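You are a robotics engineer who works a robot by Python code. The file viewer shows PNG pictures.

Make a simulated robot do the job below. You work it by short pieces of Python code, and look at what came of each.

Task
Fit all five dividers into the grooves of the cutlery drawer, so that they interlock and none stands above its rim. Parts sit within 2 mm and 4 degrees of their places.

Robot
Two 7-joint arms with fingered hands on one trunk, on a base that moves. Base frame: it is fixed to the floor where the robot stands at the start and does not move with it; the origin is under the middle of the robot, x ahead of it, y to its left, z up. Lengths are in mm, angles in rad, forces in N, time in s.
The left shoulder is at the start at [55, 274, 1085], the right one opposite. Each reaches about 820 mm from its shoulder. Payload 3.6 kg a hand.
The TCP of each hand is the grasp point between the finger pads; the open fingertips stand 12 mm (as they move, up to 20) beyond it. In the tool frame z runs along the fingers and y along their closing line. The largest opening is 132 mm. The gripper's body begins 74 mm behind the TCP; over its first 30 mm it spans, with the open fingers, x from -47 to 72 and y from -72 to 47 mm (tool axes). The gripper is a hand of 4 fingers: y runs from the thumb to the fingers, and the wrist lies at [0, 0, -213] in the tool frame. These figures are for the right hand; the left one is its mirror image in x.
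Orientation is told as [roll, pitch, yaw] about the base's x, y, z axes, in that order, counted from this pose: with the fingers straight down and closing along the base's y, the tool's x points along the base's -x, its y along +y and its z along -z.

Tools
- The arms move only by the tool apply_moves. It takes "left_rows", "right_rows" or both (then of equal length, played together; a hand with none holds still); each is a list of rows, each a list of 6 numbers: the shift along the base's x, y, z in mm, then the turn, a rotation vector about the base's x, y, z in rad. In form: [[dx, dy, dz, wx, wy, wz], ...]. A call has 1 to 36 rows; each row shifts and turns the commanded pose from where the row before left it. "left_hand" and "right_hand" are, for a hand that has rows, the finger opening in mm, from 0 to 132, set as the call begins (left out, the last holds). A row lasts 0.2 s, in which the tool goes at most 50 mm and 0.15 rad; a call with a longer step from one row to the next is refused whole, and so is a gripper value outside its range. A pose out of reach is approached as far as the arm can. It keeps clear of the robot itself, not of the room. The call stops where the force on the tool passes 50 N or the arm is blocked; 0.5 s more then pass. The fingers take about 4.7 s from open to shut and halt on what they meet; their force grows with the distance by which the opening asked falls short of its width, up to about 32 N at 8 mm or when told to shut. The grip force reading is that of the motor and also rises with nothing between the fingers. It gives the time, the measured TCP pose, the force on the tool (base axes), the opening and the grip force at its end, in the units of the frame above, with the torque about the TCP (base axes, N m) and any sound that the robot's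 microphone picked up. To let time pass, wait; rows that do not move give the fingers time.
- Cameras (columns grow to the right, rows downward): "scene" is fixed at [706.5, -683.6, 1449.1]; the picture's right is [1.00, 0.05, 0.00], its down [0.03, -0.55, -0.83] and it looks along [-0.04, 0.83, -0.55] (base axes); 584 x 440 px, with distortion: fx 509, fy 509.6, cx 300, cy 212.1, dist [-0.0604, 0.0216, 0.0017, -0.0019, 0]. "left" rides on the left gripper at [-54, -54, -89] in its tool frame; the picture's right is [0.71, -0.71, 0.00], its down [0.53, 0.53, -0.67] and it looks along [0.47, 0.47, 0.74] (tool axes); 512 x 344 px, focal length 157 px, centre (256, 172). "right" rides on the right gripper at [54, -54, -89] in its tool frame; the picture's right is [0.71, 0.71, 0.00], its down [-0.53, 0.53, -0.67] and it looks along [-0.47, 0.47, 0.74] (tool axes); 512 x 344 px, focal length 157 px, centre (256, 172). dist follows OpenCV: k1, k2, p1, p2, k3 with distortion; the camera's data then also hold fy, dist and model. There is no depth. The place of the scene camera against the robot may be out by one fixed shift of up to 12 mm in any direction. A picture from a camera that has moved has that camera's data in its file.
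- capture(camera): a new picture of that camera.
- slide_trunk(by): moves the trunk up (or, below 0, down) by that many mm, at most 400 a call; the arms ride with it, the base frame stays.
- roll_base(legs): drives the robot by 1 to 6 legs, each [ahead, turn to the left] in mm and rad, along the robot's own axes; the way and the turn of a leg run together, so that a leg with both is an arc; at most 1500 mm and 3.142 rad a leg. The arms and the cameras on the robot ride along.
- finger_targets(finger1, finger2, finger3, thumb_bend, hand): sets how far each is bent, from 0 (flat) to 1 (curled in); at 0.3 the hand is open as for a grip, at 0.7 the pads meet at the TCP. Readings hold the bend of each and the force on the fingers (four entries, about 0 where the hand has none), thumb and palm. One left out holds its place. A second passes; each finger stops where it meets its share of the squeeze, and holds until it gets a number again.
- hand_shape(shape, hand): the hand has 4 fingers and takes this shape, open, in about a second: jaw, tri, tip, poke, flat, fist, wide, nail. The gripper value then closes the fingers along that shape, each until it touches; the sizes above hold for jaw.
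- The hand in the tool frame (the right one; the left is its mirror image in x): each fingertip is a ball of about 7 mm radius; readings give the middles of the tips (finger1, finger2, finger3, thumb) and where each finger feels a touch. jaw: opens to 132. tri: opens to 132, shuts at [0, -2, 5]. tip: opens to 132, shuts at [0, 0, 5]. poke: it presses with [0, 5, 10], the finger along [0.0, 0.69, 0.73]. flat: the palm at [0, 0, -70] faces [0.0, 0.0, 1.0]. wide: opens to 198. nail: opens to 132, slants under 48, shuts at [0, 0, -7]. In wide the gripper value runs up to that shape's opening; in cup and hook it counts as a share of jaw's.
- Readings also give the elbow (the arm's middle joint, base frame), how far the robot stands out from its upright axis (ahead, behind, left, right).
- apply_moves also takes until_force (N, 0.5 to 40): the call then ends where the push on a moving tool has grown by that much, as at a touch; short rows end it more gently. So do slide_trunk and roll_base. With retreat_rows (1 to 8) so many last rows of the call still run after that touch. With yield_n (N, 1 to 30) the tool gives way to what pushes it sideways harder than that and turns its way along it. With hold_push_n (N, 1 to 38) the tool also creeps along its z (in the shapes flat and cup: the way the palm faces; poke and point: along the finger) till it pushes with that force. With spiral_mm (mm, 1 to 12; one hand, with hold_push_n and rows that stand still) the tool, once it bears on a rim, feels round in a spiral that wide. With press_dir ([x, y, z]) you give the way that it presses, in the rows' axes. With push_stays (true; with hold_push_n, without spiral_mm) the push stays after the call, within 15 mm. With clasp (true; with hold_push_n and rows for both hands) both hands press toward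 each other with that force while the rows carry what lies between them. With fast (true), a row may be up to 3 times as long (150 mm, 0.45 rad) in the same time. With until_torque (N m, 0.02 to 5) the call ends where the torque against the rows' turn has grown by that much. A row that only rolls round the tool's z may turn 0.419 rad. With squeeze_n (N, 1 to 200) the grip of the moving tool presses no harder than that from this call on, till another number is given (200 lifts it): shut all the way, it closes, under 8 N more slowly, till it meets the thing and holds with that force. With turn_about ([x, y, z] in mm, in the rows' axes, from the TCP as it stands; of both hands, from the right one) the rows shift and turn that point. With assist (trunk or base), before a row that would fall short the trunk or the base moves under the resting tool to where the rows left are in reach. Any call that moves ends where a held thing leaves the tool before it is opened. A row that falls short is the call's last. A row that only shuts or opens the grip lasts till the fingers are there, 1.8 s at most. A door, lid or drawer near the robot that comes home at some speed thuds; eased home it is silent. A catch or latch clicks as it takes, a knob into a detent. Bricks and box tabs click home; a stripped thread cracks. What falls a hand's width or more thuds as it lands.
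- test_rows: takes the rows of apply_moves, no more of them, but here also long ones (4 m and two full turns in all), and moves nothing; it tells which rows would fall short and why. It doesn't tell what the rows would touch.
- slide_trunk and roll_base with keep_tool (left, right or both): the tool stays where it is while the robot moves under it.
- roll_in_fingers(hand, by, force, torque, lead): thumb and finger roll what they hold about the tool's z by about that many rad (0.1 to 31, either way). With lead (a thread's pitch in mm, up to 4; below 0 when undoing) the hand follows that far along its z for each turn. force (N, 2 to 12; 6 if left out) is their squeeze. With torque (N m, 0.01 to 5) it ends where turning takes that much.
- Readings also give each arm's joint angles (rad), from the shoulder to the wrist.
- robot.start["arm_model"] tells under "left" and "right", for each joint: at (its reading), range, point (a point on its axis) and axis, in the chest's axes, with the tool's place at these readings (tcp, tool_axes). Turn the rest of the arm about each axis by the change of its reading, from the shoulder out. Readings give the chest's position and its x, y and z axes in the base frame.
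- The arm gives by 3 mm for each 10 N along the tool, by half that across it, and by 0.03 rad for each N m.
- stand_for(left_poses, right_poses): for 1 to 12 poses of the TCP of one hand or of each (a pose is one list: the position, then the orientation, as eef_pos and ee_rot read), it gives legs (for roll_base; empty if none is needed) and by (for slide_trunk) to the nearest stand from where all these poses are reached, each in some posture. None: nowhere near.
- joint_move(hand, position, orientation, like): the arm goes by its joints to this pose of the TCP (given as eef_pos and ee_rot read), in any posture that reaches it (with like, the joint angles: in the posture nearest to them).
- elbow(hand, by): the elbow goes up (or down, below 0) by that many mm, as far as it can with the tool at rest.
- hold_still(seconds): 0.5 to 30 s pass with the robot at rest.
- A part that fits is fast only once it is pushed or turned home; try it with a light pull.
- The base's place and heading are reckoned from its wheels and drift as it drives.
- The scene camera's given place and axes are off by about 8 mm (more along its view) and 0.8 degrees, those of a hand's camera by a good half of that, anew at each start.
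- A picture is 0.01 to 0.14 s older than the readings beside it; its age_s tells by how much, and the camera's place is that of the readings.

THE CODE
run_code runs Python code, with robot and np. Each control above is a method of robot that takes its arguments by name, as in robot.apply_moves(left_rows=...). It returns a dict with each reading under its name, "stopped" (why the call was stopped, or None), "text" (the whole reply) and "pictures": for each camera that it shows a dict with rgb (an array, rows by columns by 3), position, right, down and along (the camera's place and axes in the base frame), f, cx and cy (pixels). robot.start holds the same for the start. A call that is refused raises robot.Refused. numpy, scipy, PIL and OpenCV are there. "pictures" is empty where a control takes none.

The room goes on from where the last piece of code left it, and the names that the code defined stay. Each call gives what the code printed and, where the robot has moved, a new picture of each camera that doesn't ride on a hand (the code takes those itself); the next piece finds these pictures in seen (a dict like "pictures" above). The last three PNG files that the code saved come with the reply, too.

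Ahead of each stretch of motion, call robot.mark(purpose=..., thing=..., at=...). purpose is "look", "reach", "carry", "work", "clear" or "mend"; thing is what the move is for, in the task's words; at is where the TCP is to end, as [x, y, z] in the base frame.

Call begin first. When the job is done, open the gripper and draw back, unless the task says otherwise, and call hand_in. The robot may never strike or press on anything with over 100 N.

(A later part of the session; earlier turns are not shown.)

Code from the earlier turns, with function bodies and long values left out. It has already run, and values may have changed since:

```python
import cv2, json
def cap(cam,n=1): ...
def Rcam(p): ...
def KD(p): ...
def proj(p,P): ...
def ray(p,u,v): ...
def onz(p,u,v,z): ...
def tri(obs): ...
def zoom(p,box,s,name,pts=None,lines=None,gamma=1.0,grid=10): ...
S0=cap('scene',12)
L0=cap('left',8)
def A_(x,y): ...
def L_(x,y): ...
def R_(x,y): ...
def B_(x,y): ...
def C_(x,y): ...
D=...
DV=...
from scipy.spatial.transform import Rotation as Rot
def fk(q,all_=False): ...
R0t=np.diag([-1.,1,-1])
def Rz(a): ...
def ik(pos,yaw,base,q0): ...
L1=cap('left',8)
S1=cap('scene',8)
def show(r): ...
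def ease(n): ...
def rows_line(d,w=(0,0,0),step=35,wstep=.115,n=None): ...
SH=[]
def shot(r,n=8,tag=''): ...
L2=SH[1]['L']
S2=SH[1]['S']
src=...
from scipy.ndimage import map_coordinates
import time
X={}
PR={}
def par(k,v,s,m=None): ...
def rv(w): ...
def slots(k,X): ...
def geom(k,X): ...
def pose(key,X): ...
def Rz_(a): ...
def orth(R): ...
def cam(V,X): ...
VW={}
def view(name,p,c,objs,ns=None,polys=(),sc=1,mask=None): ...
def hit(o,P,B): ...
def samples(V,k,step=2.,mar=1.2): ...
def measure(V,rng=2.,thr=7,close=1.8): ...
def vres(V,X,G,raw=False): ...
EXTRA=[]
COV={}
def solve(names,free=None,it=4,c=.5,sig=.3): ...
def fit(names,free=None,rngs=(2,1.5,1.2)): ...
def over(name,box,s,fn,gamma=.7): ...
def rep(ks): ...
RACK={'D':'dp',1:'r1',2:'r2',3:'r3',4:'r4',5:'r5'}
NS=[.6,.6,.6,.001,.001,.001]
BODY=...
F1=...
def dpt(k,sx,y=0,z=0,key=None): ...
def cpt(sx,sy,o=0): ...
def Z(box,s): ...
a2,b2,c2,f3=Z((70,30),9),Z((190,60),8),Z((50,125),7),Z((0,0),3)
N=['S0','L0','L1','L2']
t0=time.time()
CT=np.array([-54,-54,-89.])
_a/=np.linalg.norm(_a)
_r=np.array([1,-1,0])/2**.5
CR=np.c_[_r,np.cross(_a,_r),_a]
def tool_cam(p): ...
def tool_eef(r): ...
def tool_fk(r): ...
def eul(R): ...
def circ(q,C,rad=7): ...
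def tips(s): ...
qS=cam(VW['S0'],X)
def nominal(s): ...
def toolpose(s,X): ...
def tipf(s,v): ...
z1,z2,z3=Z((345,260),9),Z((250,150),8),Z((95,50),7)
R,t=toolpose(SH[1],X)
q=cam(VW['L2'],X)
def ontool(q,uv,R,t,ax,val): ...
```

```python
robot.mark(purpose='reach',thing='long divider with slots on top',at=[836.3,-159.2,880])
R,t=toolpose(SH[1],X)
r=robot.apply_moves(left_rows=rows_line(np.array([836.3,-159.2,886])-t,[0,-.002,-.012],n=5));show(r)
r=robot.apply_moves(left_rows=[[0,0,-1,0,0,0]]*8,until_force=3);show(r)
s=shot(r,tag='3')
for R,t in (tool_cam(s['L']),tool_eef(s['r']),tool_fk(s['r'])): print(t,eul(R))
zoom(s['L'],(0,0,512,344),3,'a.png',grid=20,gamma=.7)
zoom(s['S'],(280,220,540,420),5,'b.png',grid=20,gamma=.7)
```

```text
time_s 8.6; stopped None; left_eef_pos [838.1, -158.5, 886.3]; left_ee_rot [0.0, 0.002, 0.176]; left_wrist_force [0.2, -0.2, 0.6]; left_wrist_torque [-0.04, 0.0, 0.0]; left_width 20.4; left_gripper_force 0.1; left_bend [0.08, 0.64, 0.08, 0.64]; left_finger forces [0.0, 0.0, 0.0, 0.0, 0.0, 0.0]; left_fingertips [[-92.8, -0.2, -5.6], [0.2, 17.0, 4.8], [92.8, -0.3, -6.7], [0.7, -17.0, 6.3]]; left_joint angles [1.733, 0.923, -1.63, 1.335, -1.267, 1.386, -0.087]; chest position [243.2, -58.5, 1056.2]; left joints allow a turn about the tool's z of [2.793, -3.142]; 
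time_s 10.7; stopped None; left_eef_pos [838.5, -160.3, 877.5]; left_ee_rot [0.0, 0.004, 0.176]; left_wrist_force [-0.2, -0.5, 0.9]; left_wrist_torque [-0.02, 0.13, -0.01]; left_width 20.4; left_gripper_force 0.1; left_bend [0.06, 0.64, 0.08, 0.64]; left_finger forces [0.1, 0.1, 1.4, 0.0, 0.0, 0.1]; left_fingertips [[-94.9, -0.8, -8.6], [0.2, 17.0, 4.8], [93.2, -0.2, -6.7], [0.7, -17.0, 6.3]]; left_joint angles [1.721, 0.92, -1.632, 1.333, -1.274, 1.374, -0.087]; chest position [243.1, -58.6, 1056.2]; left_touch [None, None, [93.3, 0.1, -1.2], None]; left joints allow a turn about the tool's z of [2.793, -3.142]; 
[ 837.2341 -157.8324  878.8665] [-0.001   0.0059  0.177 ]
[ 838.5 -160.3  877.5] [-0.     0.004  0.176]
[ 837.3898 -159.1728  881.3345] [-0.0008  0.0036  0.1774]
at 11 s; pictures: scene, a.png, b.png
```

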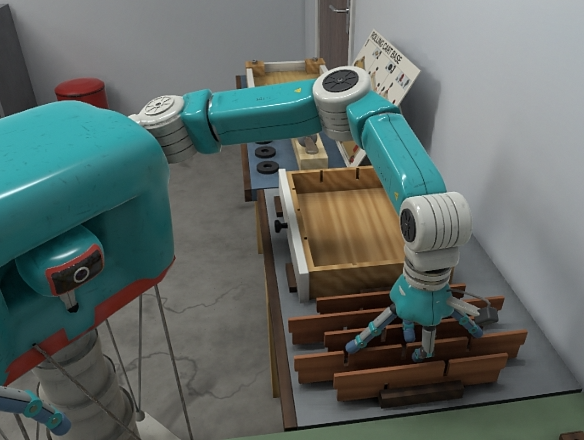

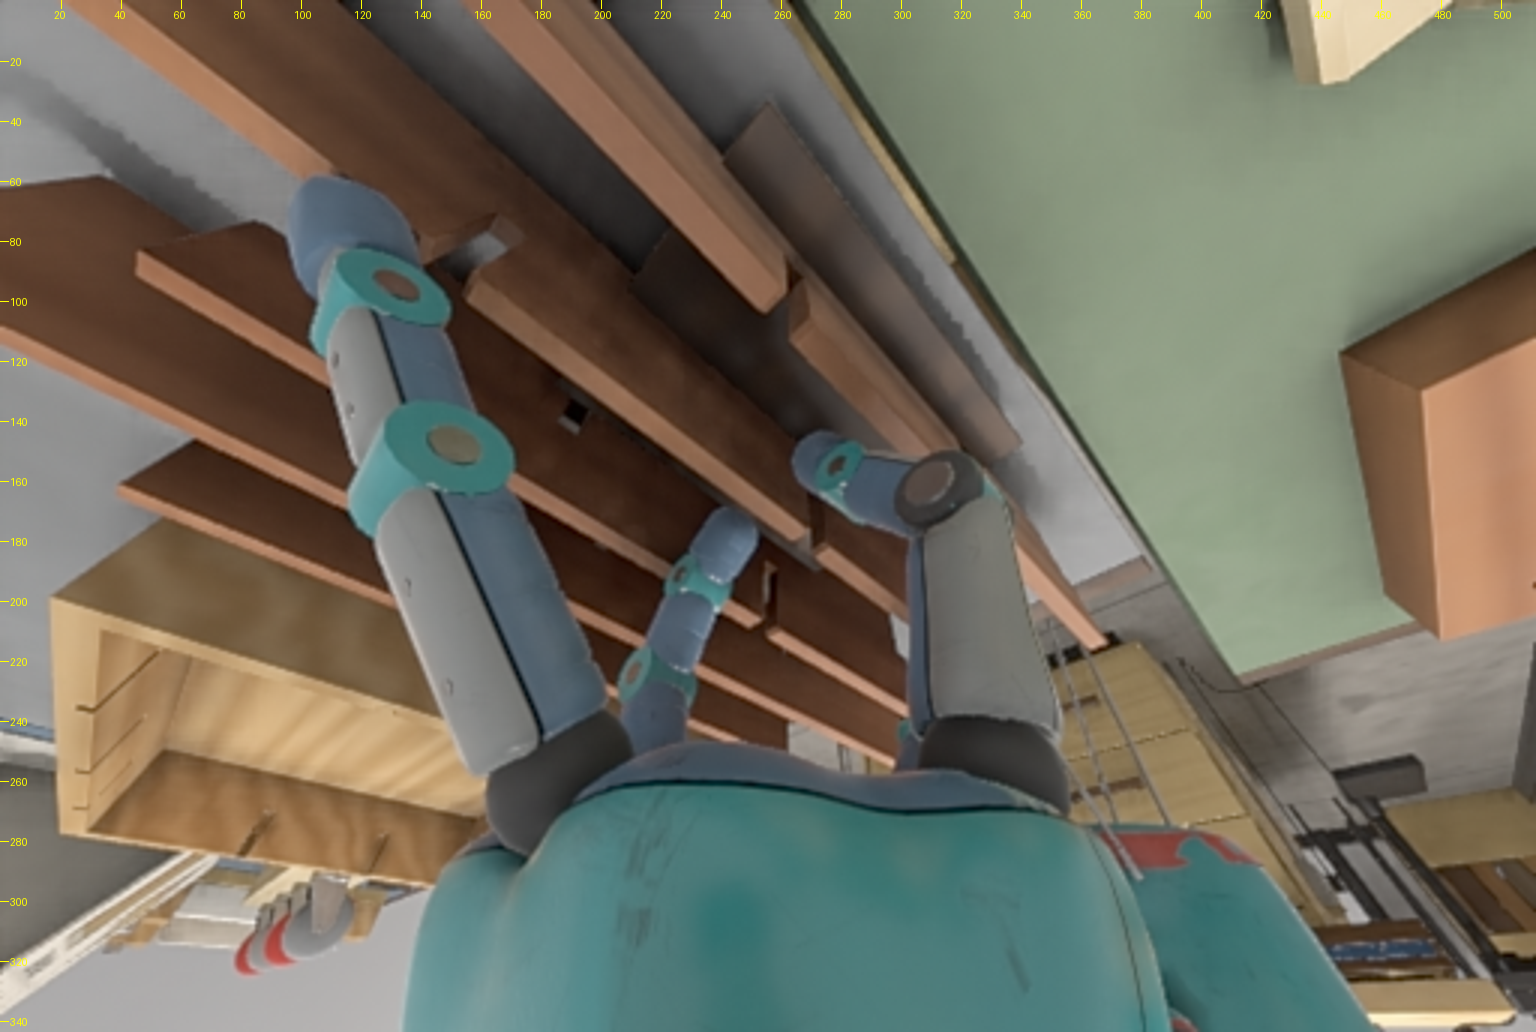

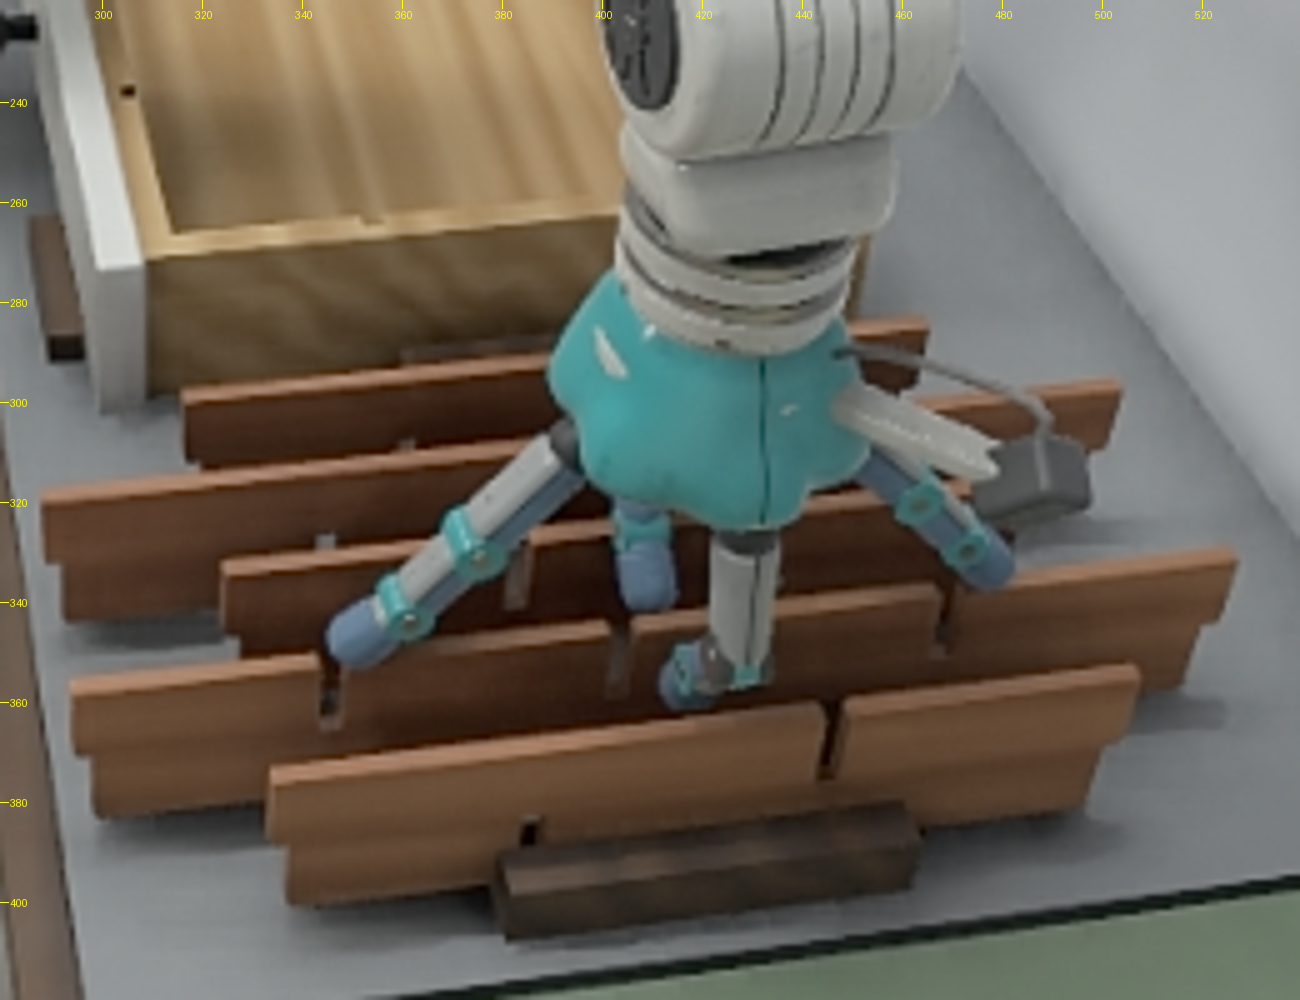

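```python
F1b=[(283,215),(315,172),(400,185),(440,260),(490,310),(500,400),(548,450),(612,715),(475,775),(375,545),(345,500),(352,465),(308,330)]
F2=[(615,670),(665,565),(720,503),(760,515),(760,550),(695,690),(690,750),(620,750)];TH=[(788,450),(815,428),(970,448),(1012,510),(1065,740),(895,740),(908,535),(830,510)]
def addL(s,objs,polys):
    view('L'+s['tag'],nominal(s),'L',dict(objs),NS,polys,3);n='L'+s['tag'];return n
n=addL(SH[2],RACK,[BODY,F1b,F2,TH]);print(fit([n],['n'+n],rngs=(3,2,1.2)));N.append(n)
VW[n]['pts']=[(tipf(SH[2],v),q,w) for v,q,w in [((0,17.2,5.3),z3(1041,893),.4),((0,-17.2,5.3),z3(1250,730),.4)]]
print(fit(N,rngs=(1.2,1.2)));rep(X)
R,t=toolpose(SH[2],X);print(t,eul(R));R4,t4=pose('r4',X);print((t4-t)@R)
over(n,(0,0,400,300),4,'a.png')
```

```text
{'L3': (1939, 0.214)}
{'S0': (2148, 0.122), 'L0': (340, 0.08), 'L1': (904, 0.146), 'L2': (1655, 0.14), 'L3': (1949, 0.162)}
dp [777.4724 196.6121 883.9123   0.1744] +- [1.5129 1.1989 0.8123 0.004 ]
dd [120.0676 169.4575  11.8278  55.0233   6.7375   5.8682  27.9969] +- [0.3563 0.4965 0.0679 0.2009 0.1513 0.203  2.    ]
gx [-50.2764  34.926 ] +- [0.1908 0.1203]
gy [-85.0099  14.9771  99.8465] +- [0.2636 0.1394 0.308 ]
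vd [  6.0517  53.5392 124.6421 174.7268   5.5475  26.4773   7.2369  27.1765  26.2732] +- [0.0335 0.2288 0.367  0.5122 0.0821 0.1563 0.0603 0.1921 0.1752]
zt [880.1821] +- [0.7902]
r1 [817.2315 -47.0867   0.172    0.0191] +- [0.6973 0.6739 0.0041 0.0064]
r2 [823.7155 -84.298    0.1728   0.0044] +- [0.6209 0.6303 0.004  0.0033]
r3 [ 830.4565 -121.3071    0.1745    0.0041] +- [0.568  0.5961 0.004  0.0033]
r4 [ 836.7888 -159.0056    0.1732   -0.0024] +- [0.5591 0.5803 0.004  0.0025]
r5 [ 843.469  -196.3888    0.1727   -0.0034] +- [0.5854 0.5842 0.004  0.0016]
mS [-7.3108  7.651  15.5884  0.0137 -0.0006  0.0096] +- [2.1814 0.7558 2.4825 0.0018 0.0037 0.0023]
mL [-0.7546 -2.1906 -8.48    0.0004 -0.0071 -0.0041] +- [0.5124 0.3833 0.8305 0.0014 0.0028 0.003 ]
iS [-0.001   0.1042  0.268 ] +- [0.0022 0.8261 0.9254]
iL [-0.001  -0.7445 -0.6876] +- [0.0015 0.2    0.232 ]
nL0 [-5.6381 -0.7674 -0.0436 -0.0003  0.0003  0.0022] +- [1.7275 1.5855 0.6963 0.0009 0.0009 0.0011]
nL1 [-0.052  -0.0102  0.0823 -0.0008  0.0002  0.0001] +- [0.5226 0.5041 0.4939 0.0008 0.0009 0.0007]
nL2 [ 0.5083  0.1554 -0.0058 -0.0003  0.      0.0004] +- [0.4077 0.3996 0.3674 0.0007 0.0007 0.0006]
nL3 [-0.3877 -0.1509 -0.0391  0.0015 -0.     -0.0004] +- [0.4098 0.3978 0.4626 0.0007 0.0007 0.0006]
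[ 837.3087 -159.0991  879.4693] [0.0009 0.0042 0.1764]
[ 0.4984  0.1839 -0.7105]
at 11 s; pictures: a.png
```

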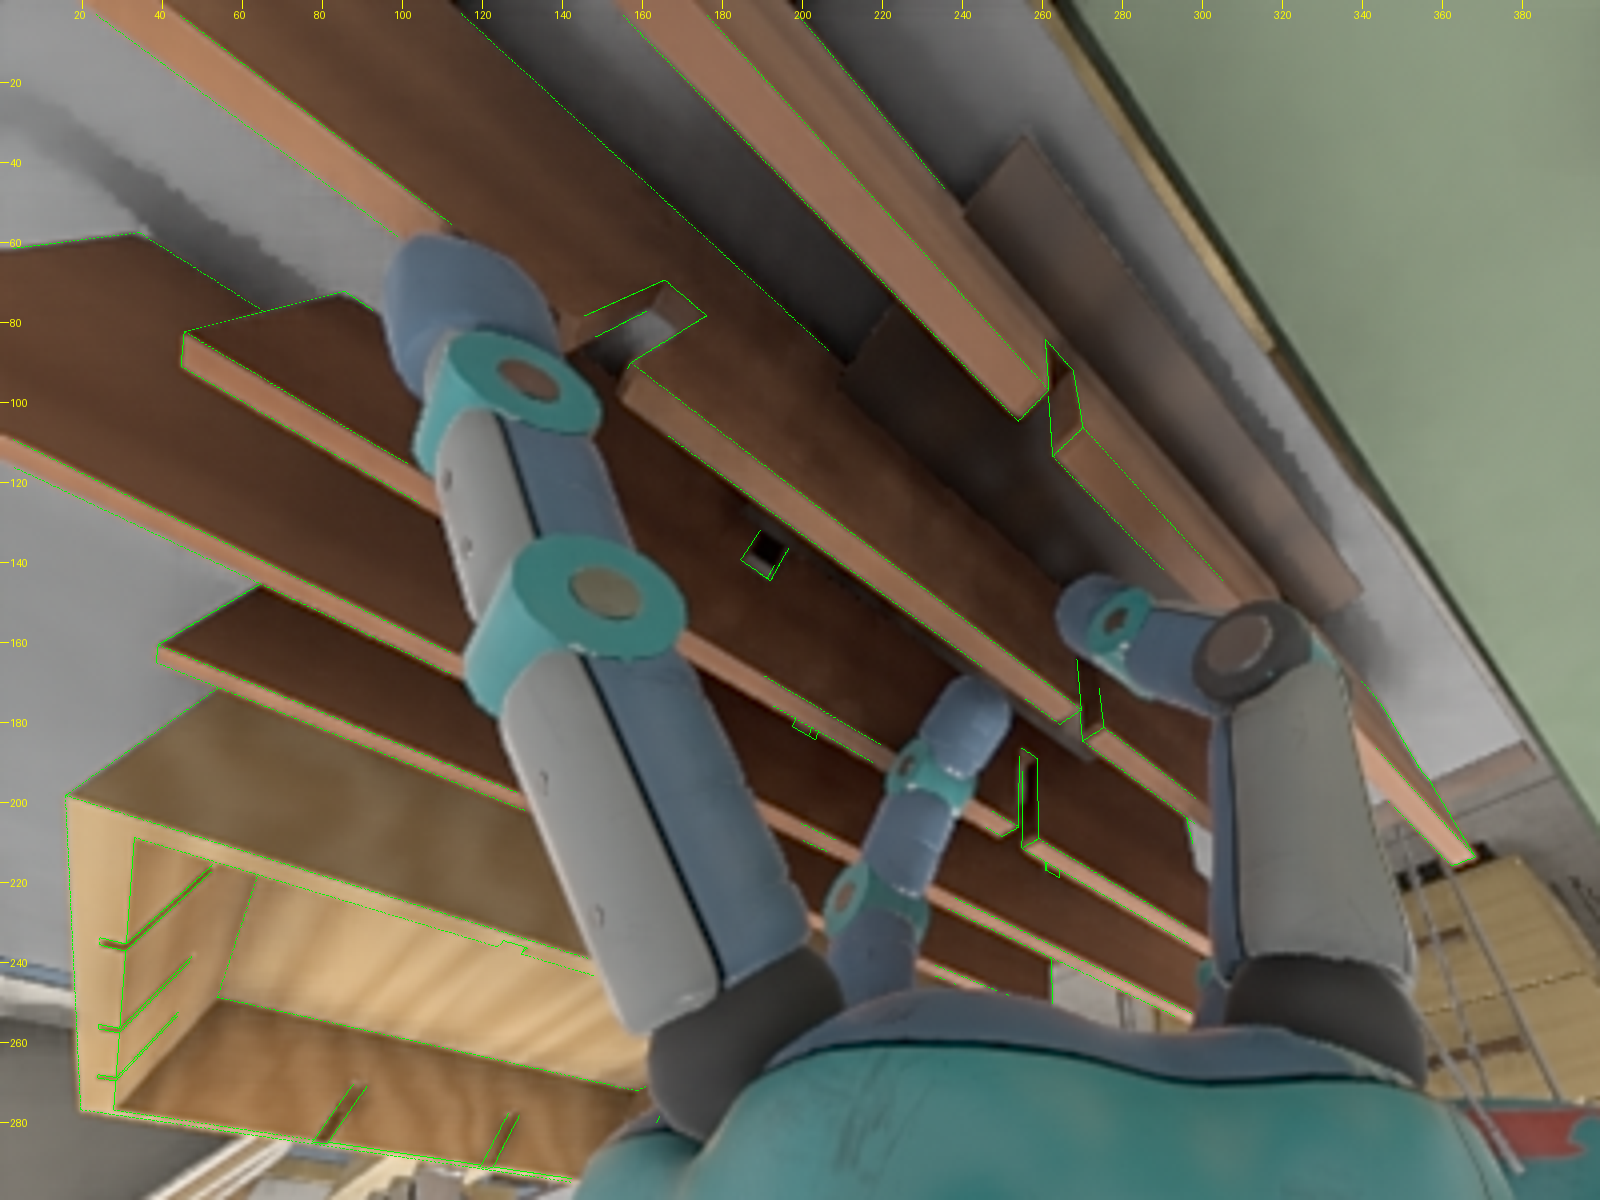

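```python
r=robot.apply_moves(left_rows=[[0]*6],left_hand=0);show(r)
s=shot(r,tag='4')
zoom(s['L'],(0,0,512,344),3,'a.png',grid=20,gamma=.7)
```

```text
time_s 12.2; stopped None; left_eef_pos [838.7, -159.4, 877.8]; left_ee_rot [0.0, 0.001, 0.17]; left_wrist_force [0.3, -1.4, 1.2]; left_wrist_torque [-0.03, 0.06, 0.0]; left_width 0.6; left_gripper_force 32.0; left_bend [0.07, 0.7, 0.09, 0.71]; left_finger forces [3.0, 28.6, 4.0, 0.0, 29.7, 0.0]; left_fingertips [[-94.9, -0.8, -8.6], [0.1, 6.3, 4.6], [93.2, -0.2, -6.7], [0.3, -5.3, 4.5]]; left_joint angles [1.721, 0.918, -1.632, 1.339, -1.279, 1.372, -0.091]; chest position [243.2, -58.6, 1056.2]; left_mean force [0.1, -0.08, 1.08]; left_touch [[-95.2, 0.1, -4.4], [-0.1, 3.9, 5.0], [93.8, -0.1, -2.2], [0.8, -3.0, 5.6]]; right_mean force [-0.14, 0.04, 0.05]; left joints allow a turn about the tool's z of [2.793, -3.142];
at 12 s; pictures: scene, a.png
```

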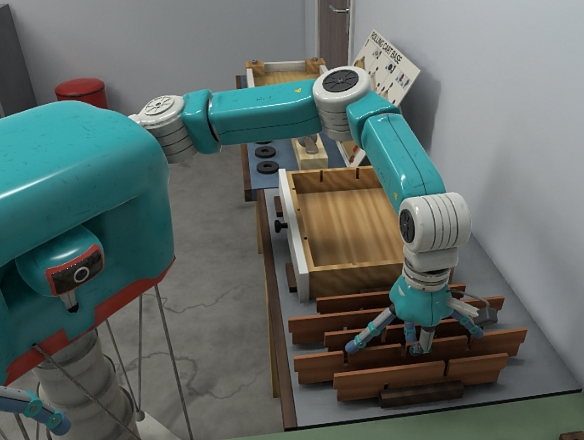

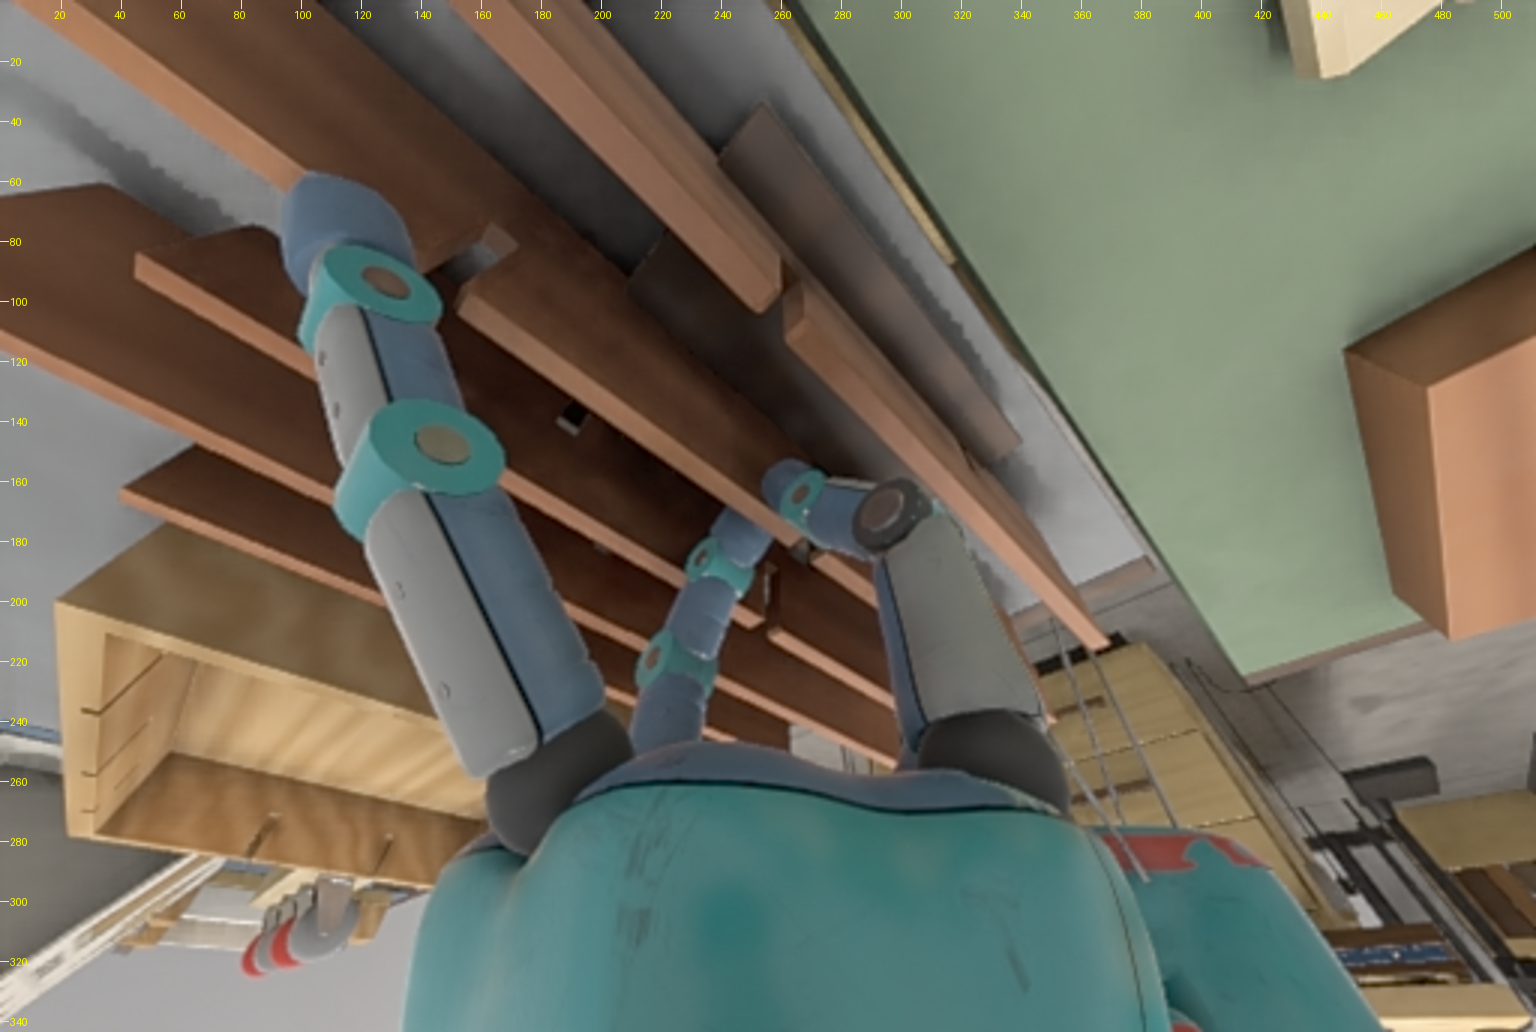

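```python
def sm(t): t=np.clip(t,0,1);return .35*t+.65*(3*t*t-2*t**3)
def arc_rows(d,w,up,nup=6,nmid=14,ndown=3,ov1=1,ov2=2):
    d=np.array(d,float);w=np.array(w,float);n=nup+nmid+ndown-ov1-ov2;i=np.arange(n+1)
    a=sm(i/nup);b=sm((i-nup+ov1)/nmid);c=sm((i-(n-ndown))/ndown)
    P=np.c_[b*d[0],b*d[1],a*up+c*(d[2]-up),np.outer(b,w)]
    return np.diff(P,axis=0).tolist()
F1c=[(275,215),(308,168),(400,182),(440,260),(460,310),(490,400),(520,450),(612,715),(470,780),(360,545),(328,500),(338,465),(293,330)]
F2c=[(632,660),(682,550),(720,503),(770,530),(755,580),(718,680),(705,750),(625,750)];THc=[(758,480),(785,455),(915,475),(965,515),(1050,720),(895,740),(872,560),(805,540)]
n=addL(SH[3],{**RACK,4:'h4_4'},[BODY,F1c,F2c,THc]);par('h4_4',[*t4,0,0,X['r4'][2]],[5,5,5,.1,.1,.1]);print(fit([n],['n'+n,'h4_4'],rngs=(4,3,2,1.2)))
def inhand(s,key):
    R,t=toolpose(s,X);Rd,td=pose(key,X);H=R@R0t;return H.T@Rd,(td-t)@H
def pr_inhand(s,key):
    A,b=inhand(s,key);print('in hand',b,Rot.from_matrix(A).as_rotvec())
rep(['h4_4']);pr_inhand(SH[3],'h4_4')
Rd,td=pose('dp',X);goal=td+Rd@[X['gx'][0],0,61];d=goal-X['h4_4'][:3];w=[0,0,X['dp'][3]-np.pi/2-X['h4_4'][5]]
rows=arc_rows(d,w,88,nup=7,nmid=15);print(d,w,np.abs(rows).max(0))
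tr=robot.test_rows(left_rows=rows)['text'];print(tr)
assert tr.startswith('every row')
robot.mark(purpose='carry',thing='long divider with slots on top',at=[float(goal[0]),float(goal[1]),881])
r=robot.apply_moves(left_rows=rows);show(r)
s=shot(r,tag='5')
zoom(s['L'],(0,0,512,344),3,'a.png',grid=20,gamma=.7)
zoom(s['S'],(260,100,470,300),6,'b.png',grid=20,gamma=.7)
```

```text
{'L4': (1927, 0.155)}
h4_4 [ 836.2595 -158.5078  882.2068   -0.0192    0.0003    0.1825] +- [0.127  0.1145 0.1714 0.0034 0.0039 0.0025]
in hand [-0.458   1.0522  2.9576] [-0.0187 -0.001   0.0147]
[-108.3008  346.396    62.7055] [0, 0, np.float64(-1.5788652248632338)] [ 9.5561 30.565  16.5738  0.      0.      0.1393]
every row is in reach
left fingertips at the last pose, as now bent (base frame): [[745.0, 94.0, 950.0], [736.0, 189.0, 935.0], [714.0, 280.0, 947.0], [724.0, 187.0, 936.0]]
time_s 17.1; stopped None; left_eef_pos [728.4, 187.4, 940.5]; left_ee_rot [-0.003, -0.001, -1.408]; left_wrist_force [-0.5, 0.0, -0.5]; left_wrist_torque [-0.02, 0.0, 0.01]; left_width 0.7; left_gripper_force 32.1; left_bend [0.07, 0.7, 0.09, 0.71]; left_finger forces [3.1, 28.4, 3.2, 0.0, 29.0, 0.0]; left_fingertips [[-94.9, -0.8, -8.6], [0.1, 6.3, 4.6], [93.2, -0.2, -6.7], [0.8, -4.7, 5.5]]; left_joint angles [1.723, 2.149, -1.581, 2.262, -1.271, 1.511, -1.946]; chest position [244.4, -57.8, 1057.6]; left_touch [[-95.8, 0.0, -4.7], [0.1, 3.9, 4.9], [93.3, 0.1, -1.8], [-0.3, -2.5, 5.1]]; left joints allow a turn about the tool's z of [1.047, -4.887];
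at 17 s; pictures: scene, a.png, b.png
```

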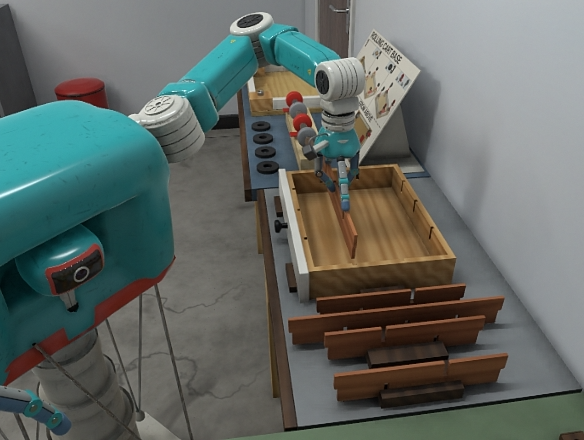

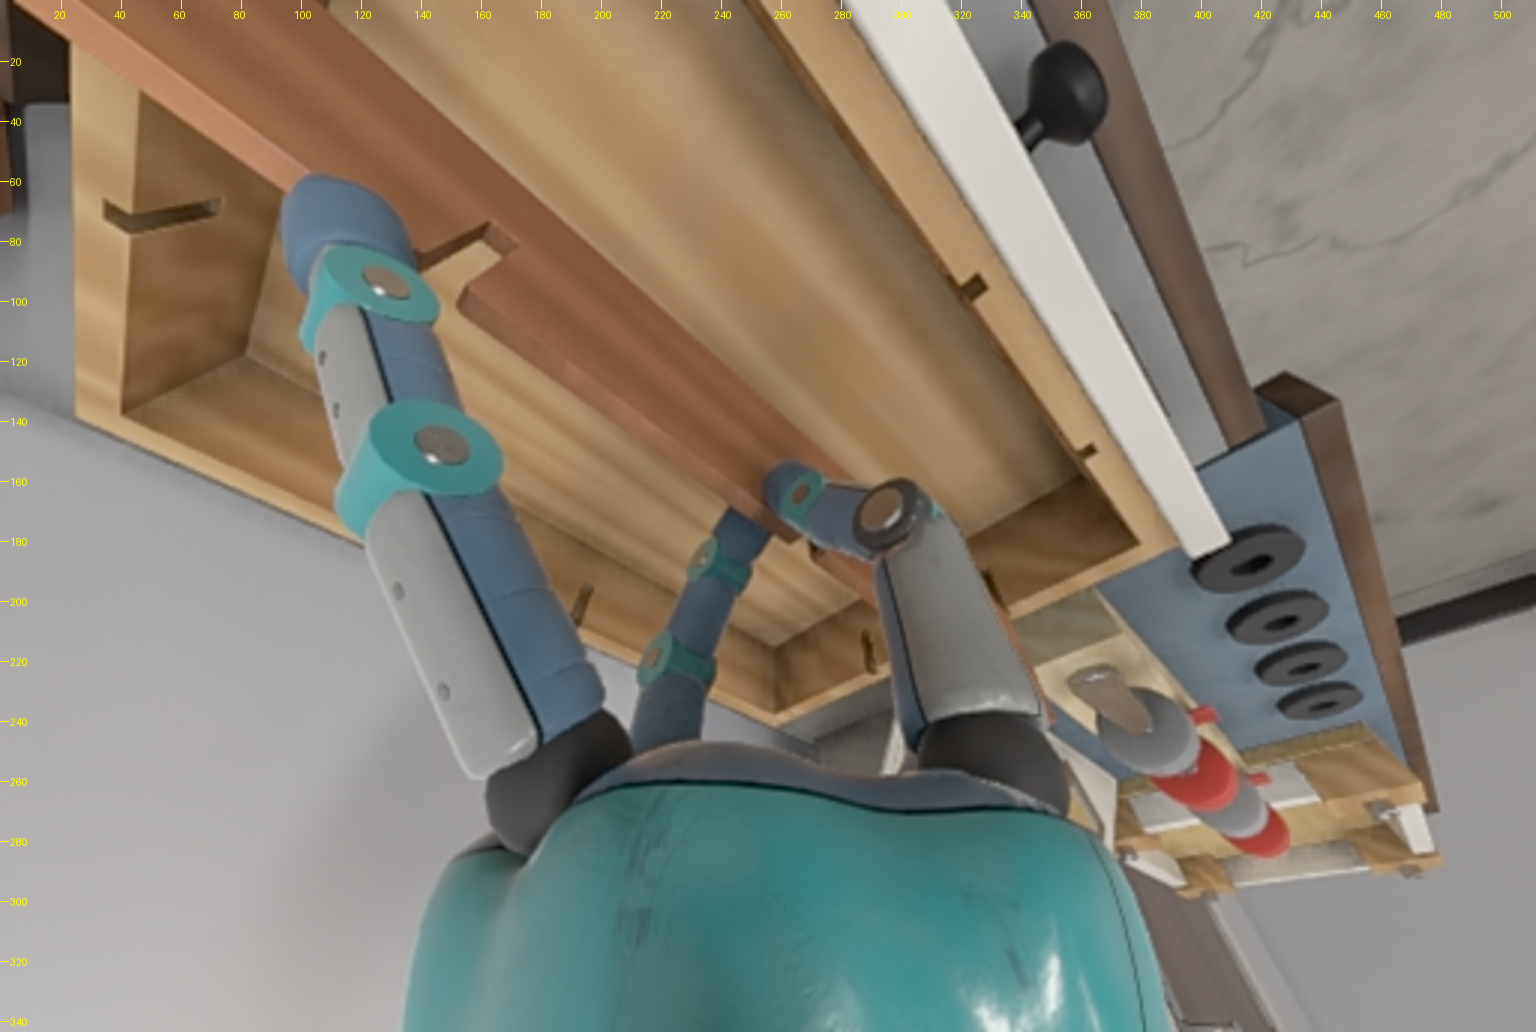

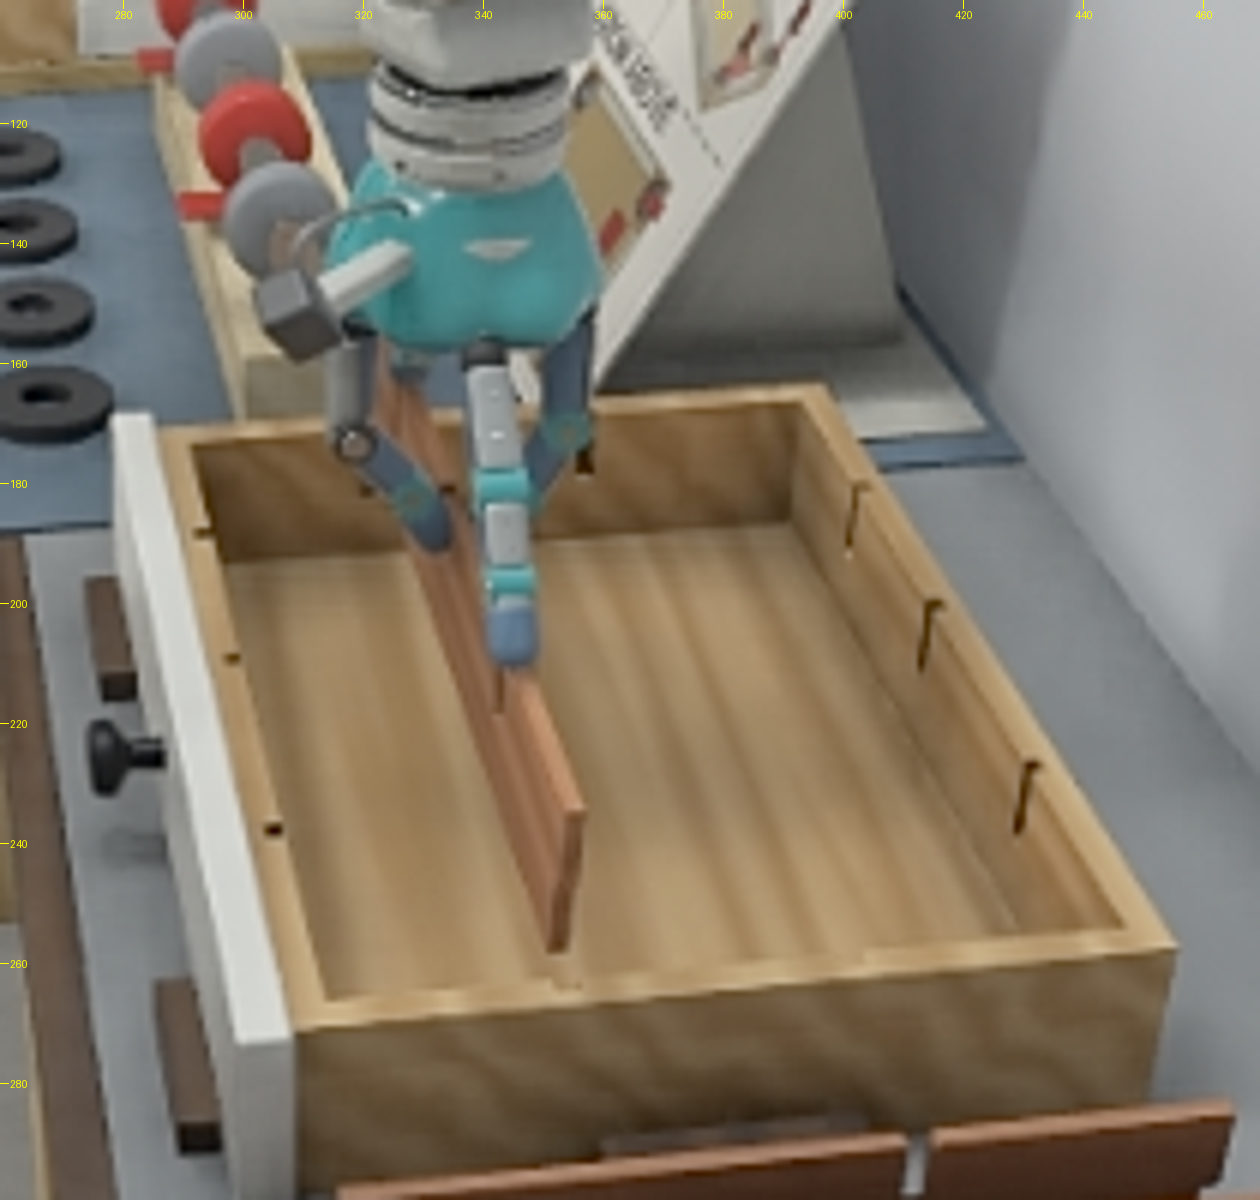

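```python
def smask(s,open_=0):
    q=cam(VW['S0'],X);R,t=s['T'];m=np.zeros((440,584),np.uint8);el=(np.array(s['r']['left_elbow'])-t)@R
    C=[((0,0,-97),(0,0,-100),46),((0,0,-120),(0,0,-200),42),((0,0,-213),el,58),((-62,-62,-100),(-62,-62,-101),22),((-62,-62,-105),(-30,-30,-115),14),((-62,-62,-130),(-30,-30,-130),7)]
    for g in (-1,1): C+=[((30*g,0,-72),(94*g,0,-7),9.5),((0,30*g,-72),(0,(34+open_*.7)*g,-31),10),((0,(34+open_*.7)*g,-31),(0,(7+open_)*g,5),9)]
    for a,b,rad in C:
        for u in np.linspace(0,1,14): cv2.fillConvexPoly(m,np.round(circ(q,R@(np.array(a)*(1-u)+np.array(b)*u)+t,rad)).astype(np.int32),1)
    return m
def addS(s,objs,**k):
    n='S'+s['tag'];view(n,s['S'],'S',dict(objs),mask=smask(s,**k));return n
def setpose(key,R,t):
    yaw=np.arctan2(R[1,0],R[0,0]);w=Rot.from_matrix(Rz_(-yaw)@R).as_rotvec();par(key,[*t,w[0],w[1],yaw],[3,3,3,.06,.06,.06])
def held(s,k,ih,objs,polys=None,rngs=(3,2,1.2)):
    key='h%d_%s'%(k,s['tag']);o={**objs,k:key};nl=addL(s,o,polys or [BODY,F1c,F2c,THc]);ns=addS(s,o)
    def init():
        R,t=toolpose(s,X);H=R@R0t;setpose(key,H@ih[0],t+H@ih[1])
    init();VW[nl]['skip']=[k];fit([nl],['n'+nl],rngs=(4,3,2,1.2));VW[nl]['skip']=[];init()
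    VW[ns]['skip']=[j for j in o if j!=k]
    print(fit([nl,ns],['n'+nl,key],rngs=rngs));s['key']=key;s['k']=k;return [nl,ns]
def err(s,tgt):
    # tgt=(x,y,yaw) in the drawer frame
    Rd,td=pose('dp',X);R,t=pose(s['key'],X);A=Rd.T@R;b=(t-td)@Rd;T=Rz_(tgt[2]);t0=np.array([tgt[0],tgt[1],0]);vd=X['vd'];L=vd[3 if s['k'] in(2,4) else 2]
    for nm,p in [('tab-',(-L+3,0,-vd[5])),('tab+',(L-3,0,-vd[5])),('bot-',(-L+vd[4],0,-vd[1])),('bot+',(L-vd[4],0,-vd[1])),('top',(0,0,0))]:
        print(nm,np.round(A@p+b-(T@[p[0],0,0]+t0),2),end=' ')
    w=Rot.from_matrix(A@T.T).as_rotvec();print('rot',w,'sd',COV[s['key']]);return A@[0,0,-vd[5]]+b-t0,w
OB=dict(RACK)
ih=inhand(SH[3],'h4_4');s=SH[4];nn=held(s,4,ih,OB);TG=(X['gx'][0],0,-np.pi/2);err(s,TG)
N+=nn;print(fit(N,rngs=(1.5,1.2,1.2)));rep(['dp','dd','vd','gx','gy','mS','mL','iS','iL','nL5']);TG=(X['gx'][0],0,-np.pi/2);err(s,TG);pr_inhand(s,s['key'])
over(nn[0],(0,0,400,260),4,'a.png');over(nn[1],(300,150,380,275),10,'b.png')
```

```text
{'L5': (1165, 0.138), 'S5': (119, 0.12)}
tab- [ 0.43 -0.28 31.15] tab+ [-1.55 -0.23 36.55] bot- [ 0.03 -0.7   4.14] bot+ [-1.91 -0.65  9.46] top [-0.19  0.16 60.33] rot [-0.0157  0.0139 -0.0059] sd [0.1588 0.0735 0.2555 0.0017 0.0018 0.0011]
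{'S0': (2142, 0.127), 'L0': (339, 0.089), 'L1': (903, 0.152), 'L2': (1653, 0.143), 'L3': (1954, 0.162), 'L5': (1161, 0.099), 'S5': (118, 0.101)}
dp [778.7543 196.559  884.6463   0.1732] +- [0.6043 0.5855 0.5904 0.002 ]
dd [119.982  169.7954  11.8368  55.1338   6.7975   5.811   27.9987] +- [0.2095 0.3176 0.0469 0.1418 0.0799 0.0707 2.    ]
vd [  6.0245  53.3673 124.5459 174.654    5.5725  26.4125   7.1033  26.5823  26.1959] +- [0.0273 0.1761 0.2197 0.3086 0.0788 0.1416 0.0454 0.1646 0.1618]
gx [-50.2861  34.8741] +- [0.1459 0.0796]
gy [-85.0432  14.931   99.8123] +- [0.1749 0.101  0.1978]
mS [-6.4868  8.3593 13.4398  0.0144 -0.0003  0.0101] +- [1.2798 0.5774 2.1216 0.0018 0.0022 0.0012]
mL [-0.5475 -2.3036 -9.8259  0.0002 -0.0063 -0.0037] +- [0.3452 0.336  0.6907 0.0011 0.0014 0.0015]
iS [0.0009 0.0254 0.5513] +- [0.002  0.777  0.9073]
iL [-0.0025 -0.3352 -0.5942] +- [0.0011 0.1189 0.1903]
nL5 [-0.2172 -0.0572  0.1547  0.0004  0.0005  0.0001] +- [0.5498 0.5214 0.3377 0.0006 0.0007 0.0006]
tab- [ 0.49 -0.41 31.7 ] tab+ [-1.43 -0.37 36.39] bot- [ 0.03 -0.77  4.79] bot+ [-1.87 -0.73  9.41] top [-0.04 -0.03 60.45] rot [-0.0136  0.0165 -0.0057] sd [0.6261 0.6029 0.6456 0.0022 0.0021 0.0022]
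in hand [-0.1203  0.6807  2.8974] [-0.0131 -0.013   0.0053]
at 17 s; pictures: a.png, b.png
```

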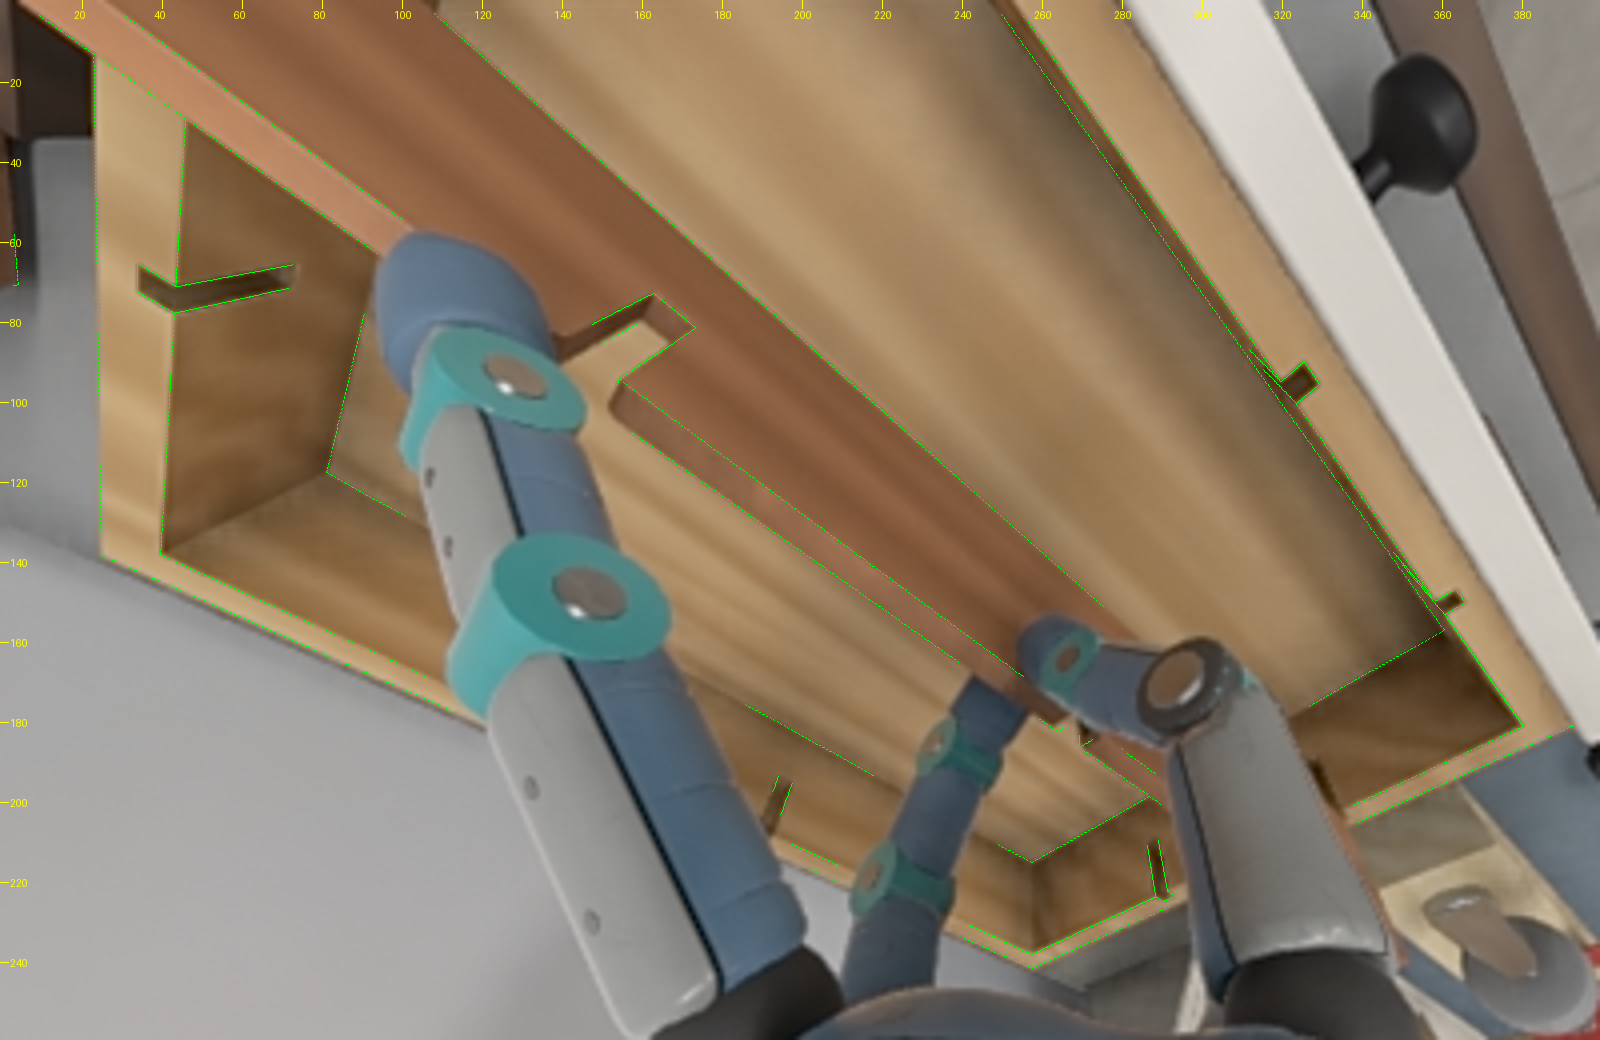

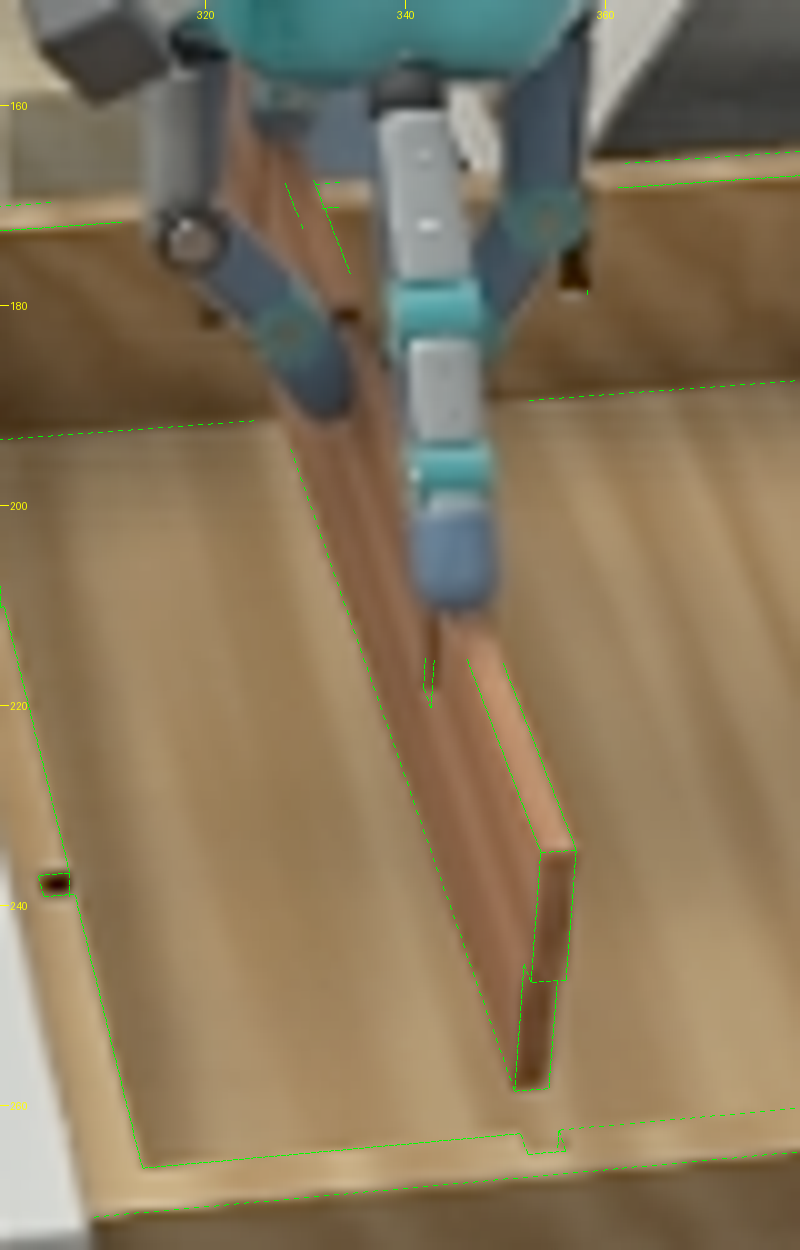

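```python
def corr(s,tgt,dz,gw=(1,1,1),gp=1):
    e,w=err(s,tgt);Rd,td=pose('dp',X);R,t=pose(s['key'],X);c=R@[0,0,-X['vd'][5]]+t;Rt,tt=toolpose(s,X)
    W=Rd@(-w*np.array(gw));d=Rd@[-e[0]*gp,-e[1]*gp,dz]+np.cross(W,tt-c);print('corr',d,W);return d,W
CNT=[5]
def look(r,k,tgt,pics=True,sbox=(280,130,470,290)):
    global s
    ih=inhand(s,s['key']);CNT[0]+=1;s=shot(r,tag=str(CNT[0]));nn=held(s,k,ih,OB,rngs=(2,1.5,1.2));s['nn']=nn;o=err(s,tgt);pr_inhand(s,s['key']);print('n',X['n'+nn[0]])
    if pics: over(nn[0],(0,0,400,260),4,'a.png');over(nn[1],sbox,7,'b.png')
    return o
d,W=corr(s,TG,-4.5)
r=robot.apply_moves(left_rows=rows_line(d,W,n=2));show(r)
look(r,4,TG,pics=False)
```

```text
tab- [ 0.49 -0.41 31.7 ] tab+ [-1.43 -0.37 36.39] bot- [ 0.03 -0.77  4.79] bot+ [-1.87 -0.73  9.41] top [-0.04 -0.03 60.45] rot [-0.0136  0.0165 -0.0057] sd [0.6261 0.6029 0.6456 0.0022 0.0021 0.0022]
corr [ 0.0723  0.0795 -4.5009] [ 0.0162 -0.0139  0.0057]
time_s 17.7; stopped None; left_eef_pos [729.2, 187.6, 935.3]; left_ee_rot [0.012, 0.014, -1.4]; left_wrist_force [0.1, 0.0, -0.8]; left_wrist_torque [0.0, -0.01, 0.0]; left_width 0.7; left_gripper_force 32.1; left_bend [0.07, 0.7, 0.09, 0.71]; left_finger forces [3.2, 28.3, 3.3, 0.0, 29.0, 0.0]; left_fingertips [[-94.9, -0.8, -8.6], [0.1, 6.3, 4.6], [93.2, -0.2, -6.7], [0.8, -4.7, 5.5]]; left_joint angles [1.712, 2.143, -1.583, 2.281, -1.297, 1.501, -1.915]; chest position [244.5, -57.8, 1057.6]; left_touch [[-94.7, 0.9, -4.0], [-0.8, 4.0, 4.7], [93.1, 0.1, -3.1], [-1.2, -1.9, 5.5]]; left joints allow a turn about the tool's z of [1.047, -4.887]; 
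{'L6': (1183, 0.097), 'S6': (120, 0.137)}
tab- [-0.86 -0.61 28.88] tab+ [-0.43 -0.61 29.39] bot- [-0.92 -0.66  1.93] bot+ [-0.49 -0.65  2.43] top [-0.58 -0.57 55.55] rot [-0.0015  0.0024  0.0013] sd [0.2044 0.0723 0.3127 0.0017 0.0021 0.0013]
in hand [-0.0659  0.8539  2.6679] [-0.0142 -0.0136  0.0047]
n [-0.5482  0.0466  0.6667 -0.0012  0.0002 -0.0008]
at 18 s; pictures: scene
```

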